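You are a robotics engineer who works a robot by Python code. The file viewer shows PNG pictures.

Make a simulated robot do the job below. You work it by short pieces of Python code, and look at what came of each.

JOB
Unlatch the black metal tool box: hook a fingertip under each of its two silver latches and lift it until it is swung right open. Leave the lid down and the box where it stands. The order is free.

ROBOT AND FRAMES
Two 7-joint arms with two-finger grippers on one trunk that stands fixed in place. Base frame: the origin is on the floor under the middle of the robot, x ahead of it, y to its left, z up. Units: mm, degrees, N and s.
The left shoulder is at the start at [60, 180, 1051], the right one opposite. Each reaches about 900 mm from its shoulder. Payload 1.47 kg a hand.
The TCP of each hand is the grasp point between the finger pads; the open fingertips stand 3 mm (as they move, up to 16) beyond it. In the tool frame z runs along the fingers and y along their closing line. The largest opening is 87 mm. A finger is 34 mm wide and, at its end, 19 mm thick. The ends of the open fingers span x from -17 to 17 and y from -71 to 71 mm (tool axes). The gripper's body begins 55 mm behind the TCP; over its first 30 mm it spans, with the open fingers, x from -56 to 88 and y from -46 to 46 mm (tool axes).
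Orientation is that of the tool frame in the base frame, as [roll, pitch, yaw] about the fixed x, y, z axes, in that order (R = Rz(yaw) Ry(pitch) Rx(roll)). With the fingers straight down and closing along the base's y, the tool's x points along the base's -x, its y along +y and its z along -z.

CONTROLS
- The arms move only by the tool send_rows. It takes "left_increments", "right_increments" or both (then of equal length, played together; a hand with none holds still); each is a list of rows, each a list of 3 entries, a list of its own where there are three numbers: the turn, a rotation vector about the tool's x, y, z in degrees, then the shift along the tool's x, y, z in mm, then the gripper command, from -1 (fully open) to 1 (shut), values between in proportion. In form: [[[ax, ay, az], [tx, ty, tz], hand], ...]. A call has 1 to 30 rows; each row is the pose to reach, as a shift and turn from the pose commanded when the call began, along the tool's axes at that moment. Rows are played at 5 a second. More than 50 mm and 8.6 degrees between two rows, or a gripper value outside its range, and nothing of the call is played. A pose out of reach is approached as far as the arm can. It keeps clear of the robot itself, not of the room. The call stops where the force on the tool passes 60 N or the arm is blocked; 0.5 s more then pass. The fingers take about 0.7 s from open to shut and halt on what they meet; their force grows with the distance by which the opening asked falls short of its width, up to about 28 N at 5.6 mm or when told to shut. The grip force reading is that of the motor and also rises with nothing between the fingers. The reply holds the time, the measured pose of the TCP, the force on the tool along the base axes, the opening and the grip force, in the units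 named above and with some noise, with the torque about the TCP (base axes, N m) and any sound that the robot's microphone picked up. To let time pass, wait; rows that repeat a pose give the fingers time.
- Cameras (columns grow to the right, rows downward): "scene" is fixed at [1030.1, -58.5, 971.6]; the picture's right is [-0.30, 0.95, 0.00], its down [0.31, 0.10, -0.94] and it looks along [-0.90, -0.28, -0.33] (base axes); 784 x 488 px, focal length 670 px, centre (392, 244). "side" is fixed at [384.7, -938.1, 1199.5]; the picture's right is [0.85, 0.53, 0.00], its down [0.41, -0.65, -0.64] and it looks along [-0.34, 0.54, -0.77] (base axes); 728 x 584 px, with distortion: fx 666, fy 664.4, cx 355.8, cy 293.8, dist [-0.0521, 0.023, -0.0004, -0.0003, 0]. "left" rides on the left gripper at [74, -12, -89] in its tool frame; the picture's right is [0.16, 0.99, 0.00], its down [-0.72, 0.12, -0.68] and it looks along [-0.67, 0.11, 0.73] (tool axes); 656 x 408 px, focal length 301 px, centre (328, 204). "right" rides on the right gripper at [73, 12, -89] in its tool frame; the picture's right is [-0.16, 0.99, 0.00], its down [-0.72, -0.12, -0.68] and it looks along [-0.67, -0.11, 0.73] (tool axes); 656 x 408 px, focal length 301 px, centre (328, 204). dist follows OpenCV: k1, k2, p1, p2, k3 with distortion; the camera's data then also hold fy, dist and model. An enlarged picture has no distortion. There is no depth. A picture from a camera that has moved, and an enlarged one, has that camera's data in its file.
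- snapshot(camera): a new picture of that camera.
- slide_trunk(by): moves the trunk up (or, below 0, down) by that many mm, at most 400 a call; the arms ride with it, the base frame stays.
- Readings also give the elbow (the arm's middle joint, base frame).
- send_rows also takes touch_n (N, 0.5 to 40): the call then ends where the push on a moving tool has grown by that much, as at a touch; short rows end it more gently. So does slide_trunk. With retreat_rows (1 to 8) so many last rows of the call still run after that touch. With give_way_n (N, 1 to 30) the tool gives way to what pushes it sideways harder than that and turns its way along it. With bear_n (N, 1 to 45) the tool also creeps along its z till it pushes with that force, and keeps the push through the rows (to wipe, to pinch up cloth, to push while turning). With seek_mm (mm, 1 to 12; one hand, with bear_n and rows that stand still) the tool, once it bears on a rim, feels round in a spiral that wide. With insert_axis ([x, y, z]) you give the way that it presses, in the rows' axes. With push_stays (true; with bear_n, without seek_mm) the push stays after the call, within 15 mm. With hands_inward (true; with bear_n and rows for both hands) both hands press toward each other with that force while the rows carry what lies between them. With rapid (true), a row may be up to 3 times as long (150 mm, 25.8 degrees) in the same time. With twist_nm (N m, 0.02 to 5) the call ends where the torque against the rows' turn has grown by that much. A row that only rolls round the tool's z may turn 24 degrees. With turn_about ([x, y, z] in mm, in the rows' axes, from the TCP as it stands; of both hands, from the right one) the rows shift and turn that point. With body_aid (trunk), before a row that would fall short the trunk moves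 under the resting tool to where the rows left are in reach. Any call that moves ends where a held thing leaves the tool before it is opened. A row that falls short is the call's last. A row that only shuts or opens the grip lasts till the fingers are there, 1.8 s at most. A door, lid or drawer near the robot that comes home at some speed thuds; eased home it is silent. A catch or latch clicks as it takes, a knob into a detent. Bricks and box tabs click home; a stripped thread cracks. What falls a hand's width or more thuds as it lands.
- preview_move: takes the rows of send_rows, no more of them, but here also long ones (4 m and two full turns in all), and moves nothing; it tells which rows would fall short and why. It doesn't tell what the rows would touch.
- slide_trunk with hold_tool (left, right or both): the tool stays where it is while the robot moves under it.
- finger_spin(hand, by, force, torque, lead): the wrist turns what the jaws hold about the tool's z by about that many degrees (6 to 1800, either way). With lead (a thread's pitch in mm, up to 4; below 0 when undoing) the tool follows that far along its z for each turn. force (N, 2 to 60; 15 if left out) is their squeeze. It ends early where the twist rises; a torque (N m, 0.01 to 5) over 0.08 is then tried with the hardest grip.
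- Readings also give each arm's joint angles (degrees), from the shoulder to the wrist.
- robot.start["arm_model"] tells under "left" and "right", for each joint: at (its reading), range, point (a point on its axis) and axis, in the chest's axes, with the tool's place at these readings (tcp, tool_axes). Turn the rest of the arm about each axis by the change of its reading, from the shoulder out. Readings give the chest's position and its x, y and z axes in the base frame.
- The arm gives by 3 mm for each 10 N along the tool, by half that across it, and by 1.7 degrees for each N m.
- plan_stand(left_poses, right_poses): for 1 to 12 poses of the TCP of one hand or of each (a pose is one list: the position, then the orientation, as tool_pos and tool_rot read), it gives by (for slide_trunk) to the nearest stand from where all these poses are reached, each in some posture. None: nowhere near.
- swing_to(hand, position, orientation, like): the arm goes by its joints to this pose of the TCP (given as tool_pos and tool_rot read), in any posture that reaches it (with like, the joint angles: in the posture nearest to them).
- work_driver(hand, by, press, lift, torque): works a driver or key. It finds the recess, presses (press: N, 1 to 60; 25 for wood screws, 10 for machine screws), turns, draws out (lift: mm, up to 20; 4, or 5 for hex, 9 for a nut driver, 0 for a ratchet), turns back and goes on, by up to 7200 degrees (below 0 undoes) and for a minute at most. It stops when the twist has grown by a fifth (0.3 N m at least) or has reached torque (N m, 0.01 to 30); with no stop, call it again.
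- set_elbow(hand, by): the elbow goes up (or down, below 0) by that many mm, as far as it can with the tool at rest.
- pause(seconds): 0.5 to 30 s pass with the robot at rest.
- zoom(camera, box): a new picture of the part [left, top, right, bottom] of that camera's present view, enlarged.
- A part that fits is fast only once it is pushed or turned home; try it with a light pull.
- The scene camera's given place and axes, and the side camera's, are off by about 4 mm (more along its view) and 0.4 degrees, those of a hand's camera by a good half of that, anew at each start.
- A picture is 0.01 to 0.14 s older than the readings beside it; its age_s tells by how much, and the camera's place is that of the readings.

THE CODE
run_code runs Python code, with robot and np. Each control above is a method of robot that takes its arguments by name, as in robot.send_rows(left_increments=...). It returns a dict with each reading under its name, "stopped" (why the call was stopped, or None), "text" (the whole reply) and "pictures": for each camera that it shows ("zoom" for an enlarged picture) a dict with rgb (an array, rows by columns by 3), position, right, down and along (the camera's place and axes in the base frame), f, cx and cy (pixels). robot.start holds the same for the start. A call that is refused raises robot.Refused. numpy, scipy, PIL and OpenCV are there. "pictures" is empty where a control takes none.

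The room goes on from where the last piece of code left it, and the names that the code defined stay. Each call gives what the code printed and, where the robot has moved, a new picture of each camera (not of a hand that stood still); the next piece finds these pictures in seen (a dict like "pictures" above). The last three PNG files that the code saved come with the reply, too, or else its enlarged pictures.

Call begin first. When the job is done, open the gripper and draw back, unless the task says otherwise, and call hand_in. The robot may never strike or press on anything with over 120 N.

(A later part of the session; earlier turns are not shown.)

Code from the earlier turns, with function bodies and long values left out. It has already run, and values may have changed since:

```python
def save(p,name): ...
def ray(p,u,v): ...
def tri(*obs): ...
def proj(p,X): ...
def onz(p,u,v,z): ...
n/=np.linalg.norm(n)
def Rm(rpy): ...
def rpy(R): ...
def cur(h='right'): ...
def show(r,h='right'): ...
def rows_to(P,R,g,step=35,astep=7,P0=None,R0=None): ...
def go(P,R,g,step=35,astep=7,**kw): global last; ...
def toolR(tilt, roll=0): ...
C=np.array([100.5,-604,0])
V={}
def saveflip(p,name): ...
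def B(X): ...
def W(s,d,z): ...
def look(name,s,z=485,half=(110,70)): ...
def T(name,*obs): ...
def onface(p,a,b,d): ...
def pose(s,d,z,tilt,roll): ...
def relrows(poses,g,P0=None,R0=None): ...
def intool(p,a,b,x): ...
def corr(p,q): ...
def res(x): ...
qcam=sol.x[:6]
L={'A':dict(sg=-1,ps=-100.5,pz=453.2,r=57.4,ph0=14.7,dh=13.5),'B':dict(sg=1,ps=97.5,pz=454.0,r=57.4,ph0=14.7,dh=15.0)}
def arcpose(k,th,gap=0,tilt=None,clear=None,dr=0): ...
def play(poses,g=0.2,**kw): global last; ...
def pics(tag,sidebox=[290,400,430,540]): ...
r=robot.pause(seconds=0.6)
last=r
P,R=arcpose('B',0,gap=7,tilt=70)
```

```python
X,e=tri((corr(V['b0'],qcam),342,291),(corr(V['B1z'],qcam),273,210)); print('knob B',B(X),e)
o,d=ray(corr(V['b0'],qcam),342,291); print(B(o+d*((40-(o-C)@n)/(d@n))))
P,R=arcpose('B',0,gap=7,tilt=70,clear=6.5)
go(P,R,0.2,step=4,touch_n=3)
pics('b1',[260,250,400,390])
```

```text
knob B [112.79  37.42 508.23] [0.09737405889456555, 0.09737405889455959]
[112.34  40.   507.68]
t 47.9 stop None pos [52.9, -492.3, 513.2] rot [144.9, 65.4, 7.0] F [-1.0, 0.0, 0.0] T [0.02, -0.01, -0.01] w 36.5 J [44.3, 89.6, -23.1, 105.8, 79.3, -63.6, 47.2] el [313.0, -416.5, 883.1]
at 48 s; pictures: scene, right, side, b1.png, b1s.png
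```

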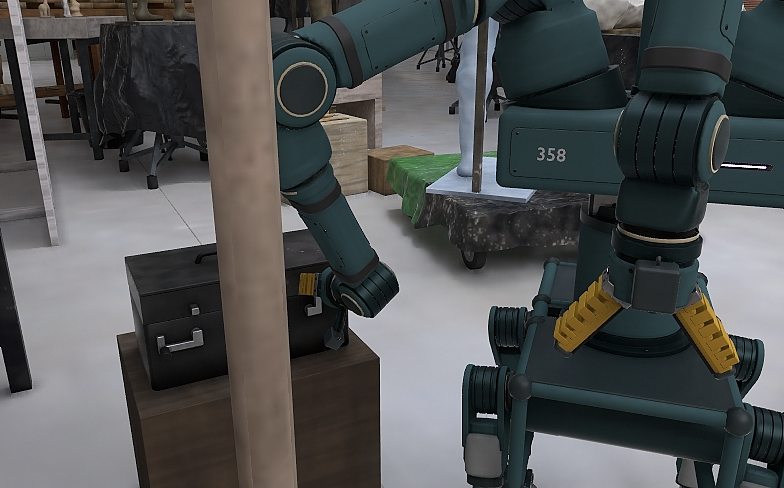

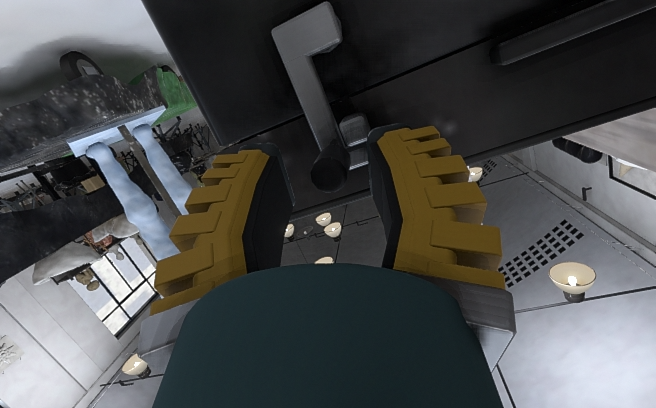

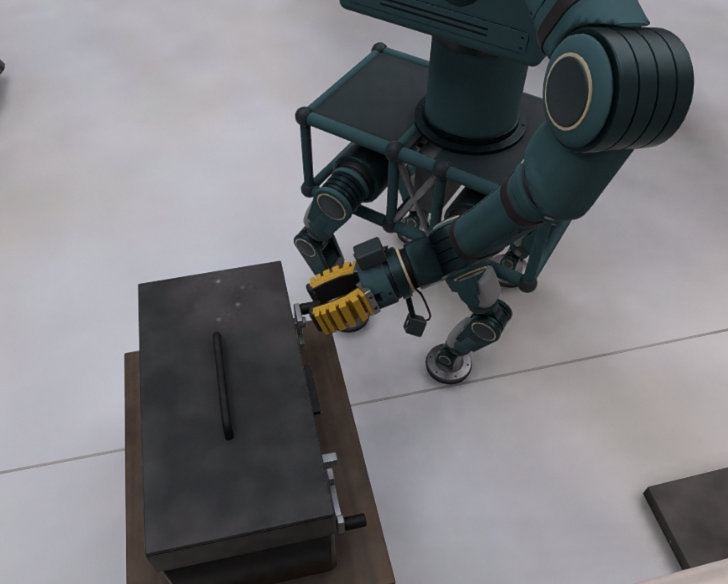

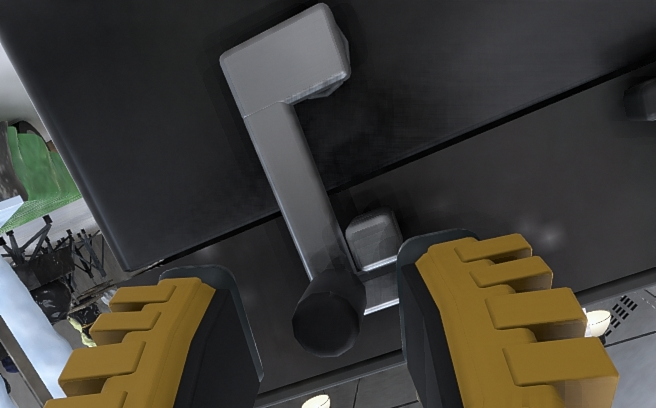

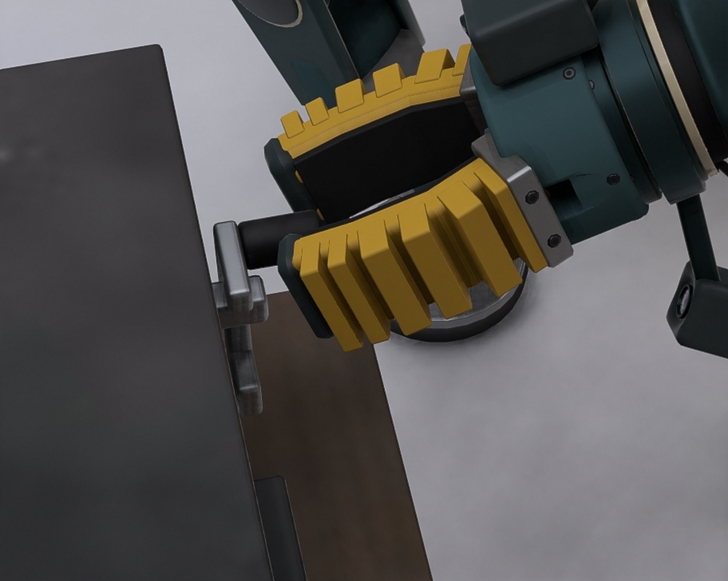

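```python
L['B']['dh']=13.0; L['B']['ps']=98.0; L['B']['pz']=453.0
def pB(th,gap=0): return arcpose('B',th,gap=gap,tilt=70,clear=float(np.interp(th,[0,20,40],[6.5,6.5,5])))
play([pB(0,g_) for g_ in (6,3,1)]+[pB(th) for th in np.arange(2.5,45.1,2.5)],touch_n=6)
pics('b2',[260,250,400,390])
```

```text
t 52.4 stop None pos [25.4, -462.7, 478.1] rot [112.8, 28.8, -33.9] F [0.0, 0.6, 1.3] T [-0.02, -0.02, 0.0] w 36.5 J [49.2, 95.6, -20.1, 102.3, 76.7, -67.7, 94.9] el [284.3, -421.0, 845.4]
box coords [153.41  45.51 478.1 ]
at 53 s; pictures: scene, right, side, b2.png, b2s.png
```

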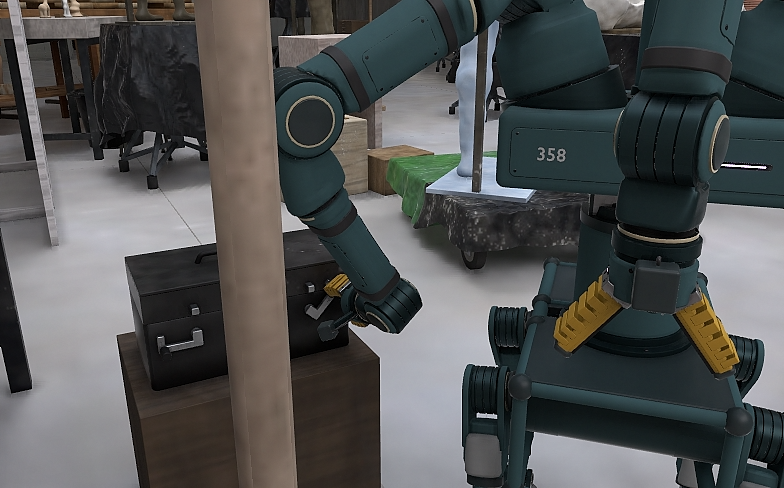

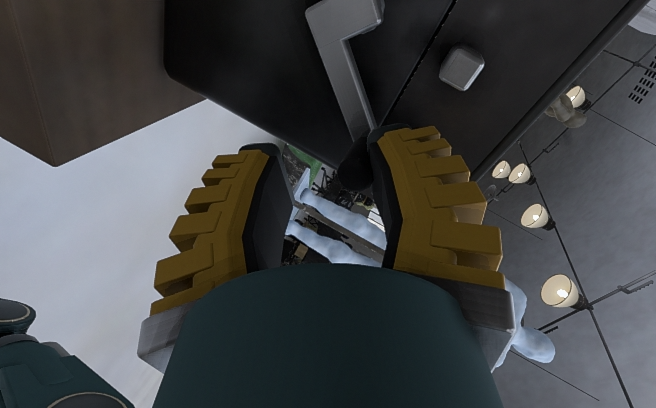

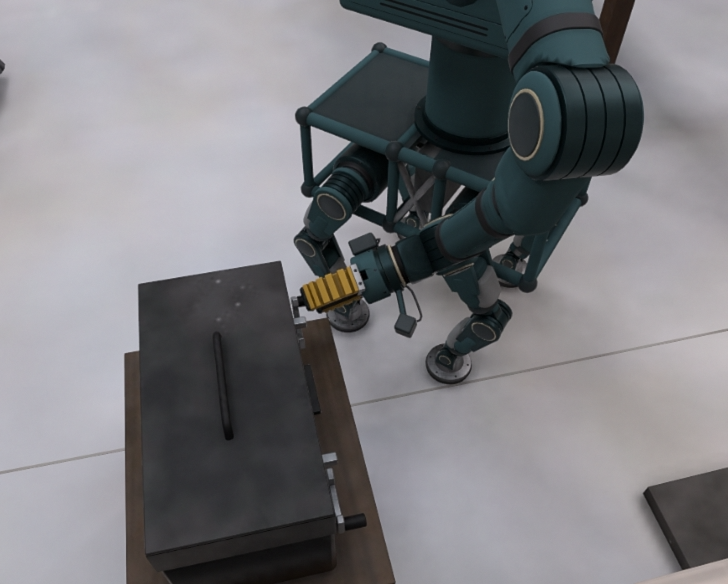

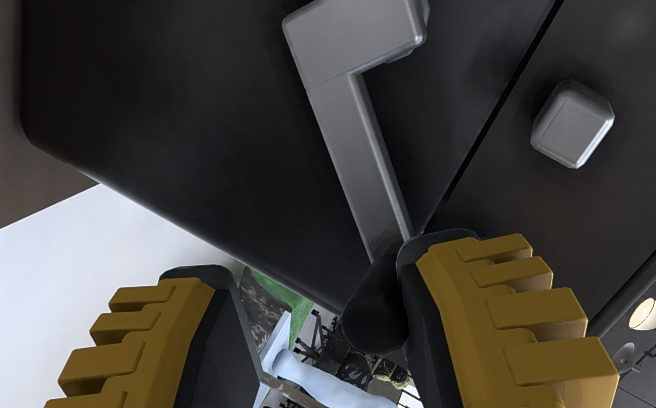

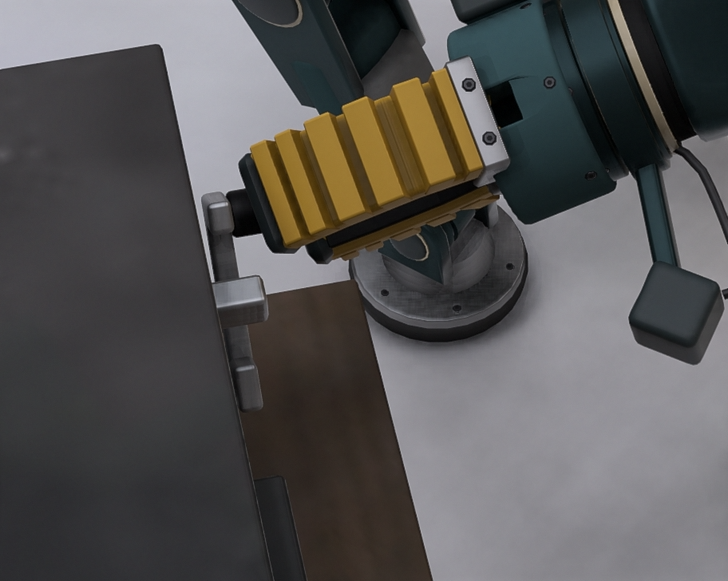

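```python
play([pB(th) for th in np.arange(47.5,80.1,2.5)],touch_n=4)
if last['stopped'] is None:
    play([pB(th) for th in np.arange(82,104,2)],touch_n=4)
r=robot.pause(seconds=0.6); show(r); last=r
pics('b3',[260,250,400,390])
```

```text
t 55.8 stop None pos [24.9, -461.9, 443.9] rot [110.3, -4.7, -47.1] F [0.8, -0.6, 0.7] T [0.0, 0.05, 0.01] w 36.5 J [54.2, 99.1, -17.1, 94.8, 74.8, -70.8, 127.1] el [255.6, -424.2, 820.4]
box coords [154.33  45.71 443.9 ]
t 58.1 stop stopped in row 8 (right hand): the force on the tool changed by as much as was asked; the commanded pose now lies on the row's line, as far along as the tool got pos [27.1, -465.8, 432.9] rot [110.3, -13.4, -50.5] F [0.6, -0.4, 0.7] T [0.0, 0.03, 0.03] w 36.7 J [55.4, 100.6, -16.4, 91.2, 75.3, -71.6, 134.0] el [251.3, -421.8, 812.0]
box coords [150.01  44.55 432.9 ]
t 58.7 stop None pos [27.0, -465.8, 433.0] rot [110.3, -13.4, -50.6] F [-0.4, 0.6, 0.9] T [-0.01, 0.01, 0.03] w 36.7 J [55.4, 100.5, -16.4, 91.3, 75.2, -71.5, 134.1] el [251.3, -421.8, 812.0]
at 59 s; pictures: scene, right, side, b3.png, b3s.png
```

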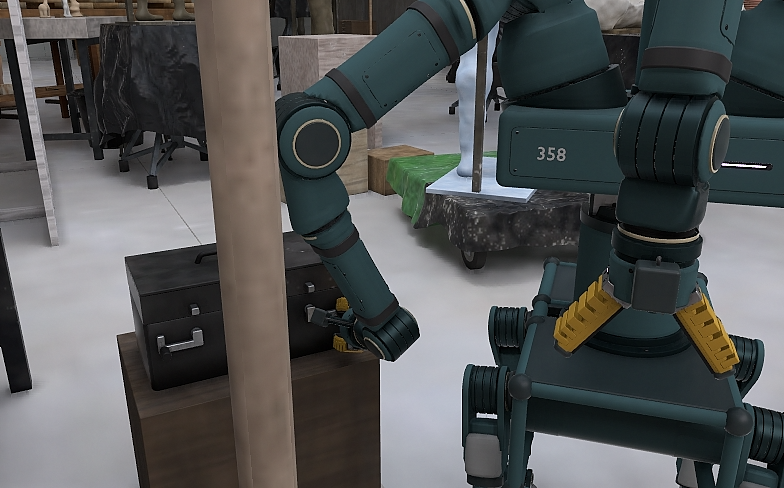

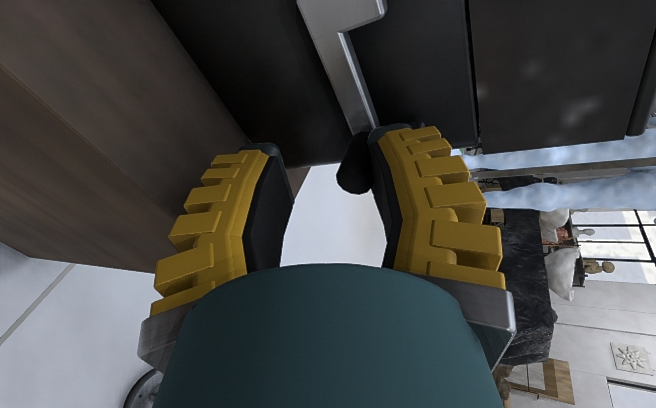

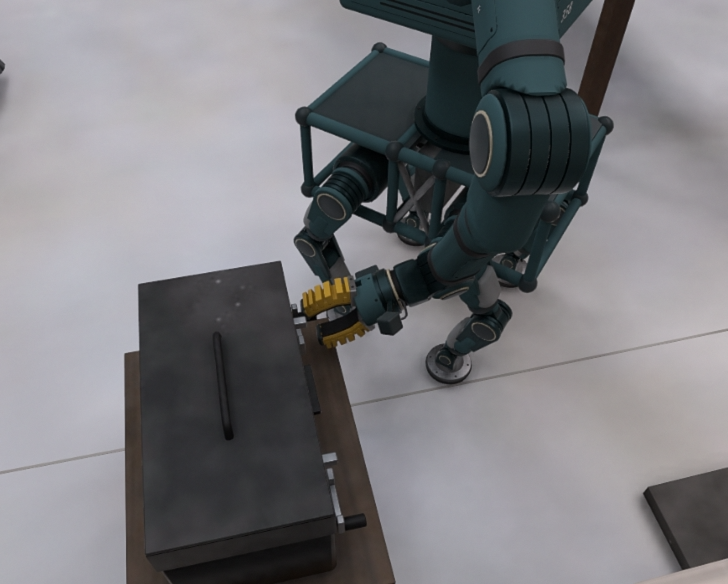

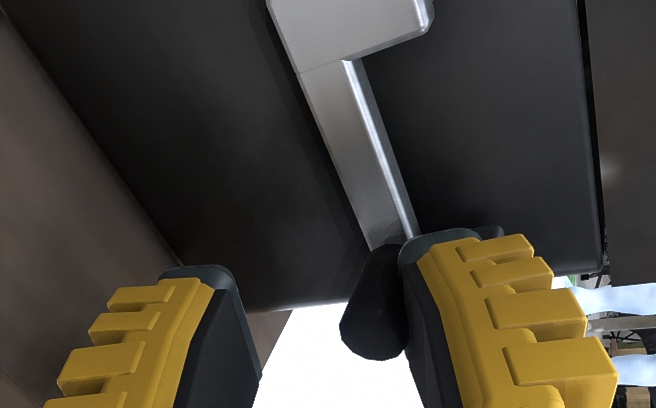

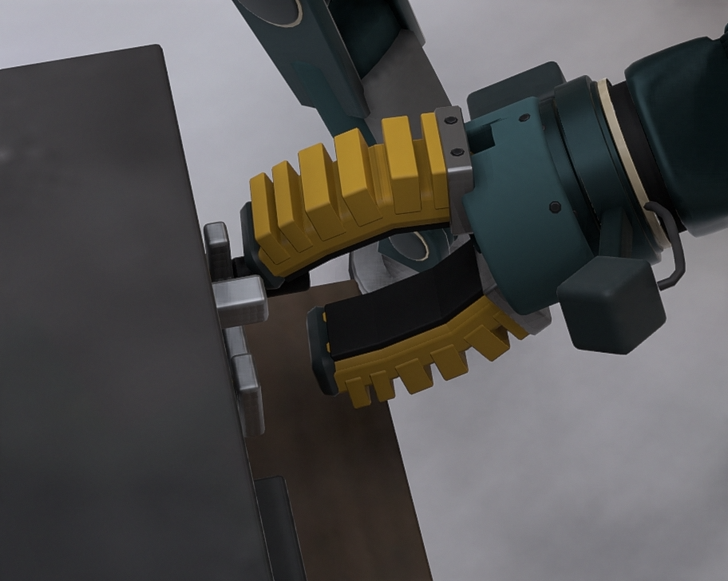

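```python
P,R=pB(90,gap=7)
go(P,R,0.2,step=3)
go(P+n*45,R,0.2,step=8,touch_n=4)
go(W(90,110,510),toolR(55,30),0.2,step=15,astep=6)
go(W(0,140,560),toolR(30,0),0.2,step=15,astep=5)
P,R=cur()
last=robot.send_rows(right_increments=[[[0,0,0],[0,0,0],-1]]*3); show(last)
robot.pause(seconds=2)
V['end']=robot.zoom(camera='right',box=[128,20,528,260])['pictures']['zoom']; saveflip(V['end'],'end.png')
```

```text
t 59.8 stop None pos [22.6, -463.2, 440.4] rot [110.5, -11.7, -49.8] F [-0.4, 0.5, 0.8] T [0.05, 0.01, -0.01] w 36.5 J [54.9, 99.6, -16.7, 93.6, 74.6, -71.3, 133.8] el [255.4, -424.0, 814.8]
t 62.1 stop None pos [57.9, -430.3, 439.9] rot [110.5, -11.7, -49.8] F [-0.5, -0.3, 0.4] T [0.03, 0.02, -0.01] w 36.5 J [51.3, 100.5, -12.6, 94.0, 78.7, -74.5, 133.3] el [277.3, -405.3, 815.9]
t 65.0 stop None pos [116.5, -463.8, 510.0] rot [145.1, 45.2, 0.1] F [0.1, 0.4, -0.3] T [0.03, 0.01, -0.01] w 36.5 J [41.9, 81.6, -17.2, 111.4, 73.7, -55.3, 62.2] el [324.6, -423.3, 936.8]
t 67.1 stop None pos [199.6, -506.1, 558.8] rot [179.8, 29.9, 44.2] F [-0.1, 0.2, 0.2] T [-0.01, 0.0, 0.02] w 36.5 J [40.1, 61.7, -20.7, 116.0, 65.2, -27.8, 25.9] el [309.1, -444.1, 1062.4]
t 68.6 stop None pos [200.1, -505.8, 559.2] rot [179.8, 29.9, 44.2] F [0.5, 0.7, -0.7] T [-0.02, 0.0, -0.04] w 86.8 J [40.0, 61.7, -20.8, 116.0, 65.4, -27.8, 25.9] el [310.8, -442.9, 1061.9]
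at 71 s; pictures: scene, right, side, end.png
```

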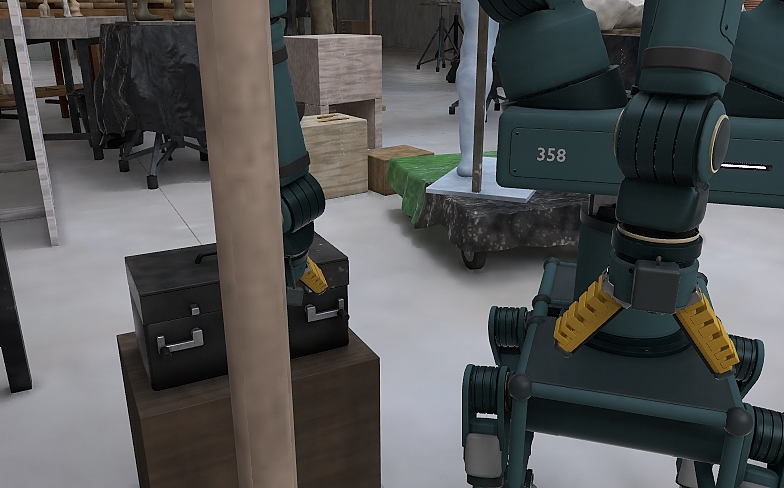

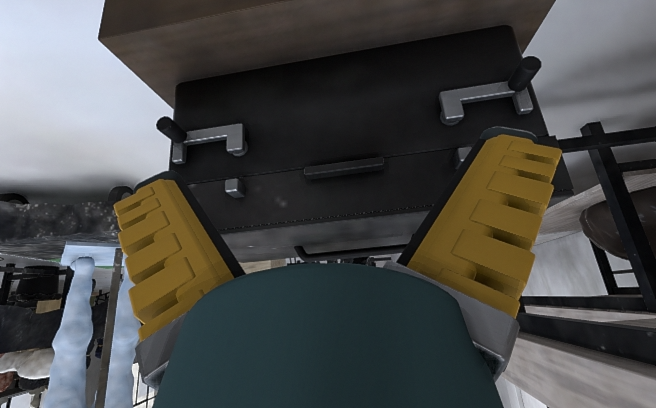

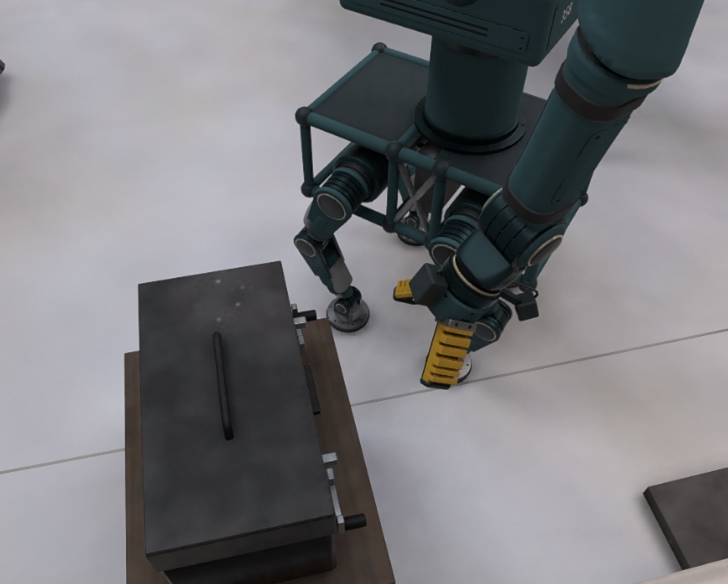

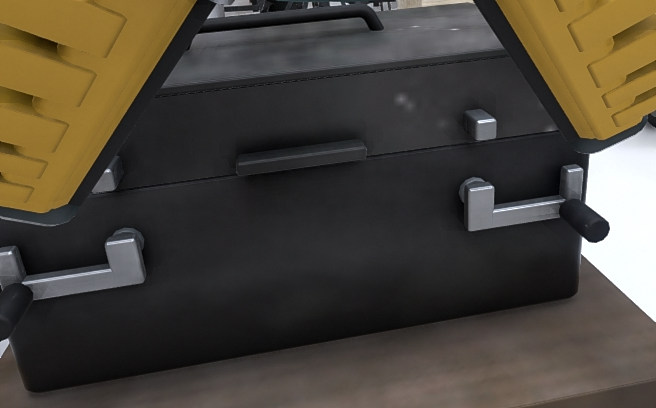

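```python
go(W(0,170,700),toolR(5,0),-1,step=20,astep=5)
robot.pause(seconds=2)
z=robot.zoom(camera='scene',box=[100,210,390,400]); save(z['pictures']['zoom'],'final.png')
```

```text
t 72.7 stop None pos [223.1, -485.0, 700.9] rot [180.0, 5.2, 44.5] F [0.2, 0.0, 0.5] T [0.01, -0.02, 0.02] w 86.8 J [33.8, 33.9, -31.4, 130.9, 61.6, 1.6, 16.9] el [239.5, -412.3, 1227.1]
at 75 s; pictures: scene, right, side, final.png
```

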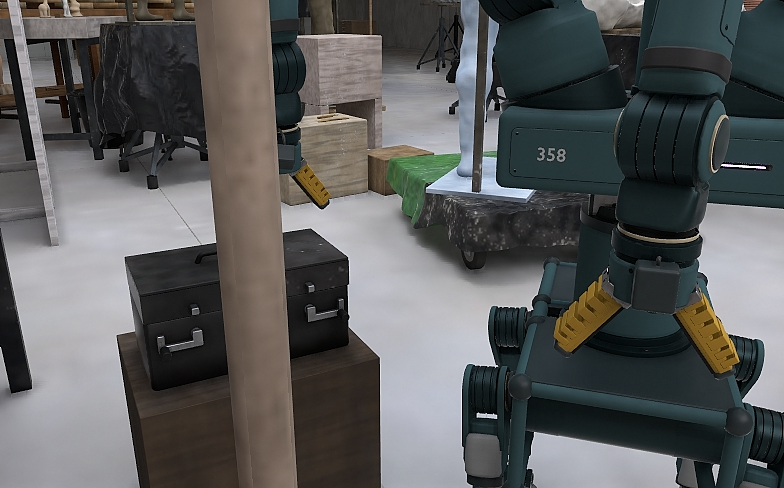

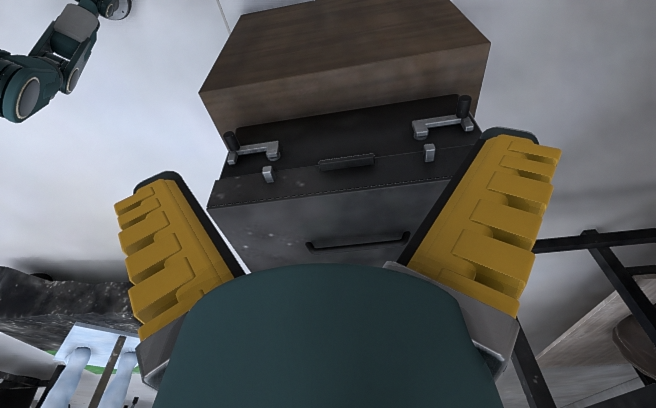

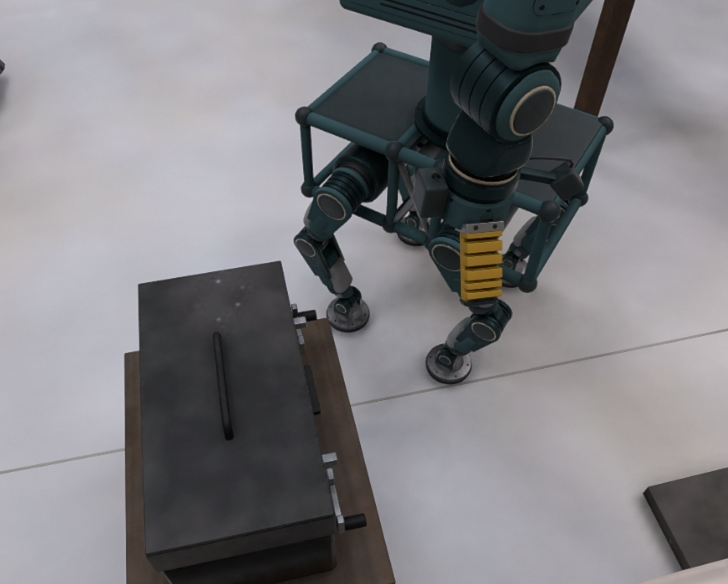

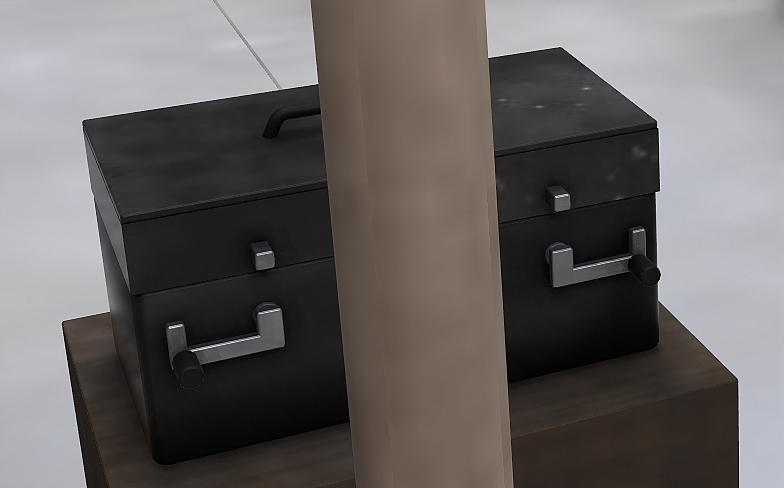

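Request:
hand_in()

```text
Handed in.
```

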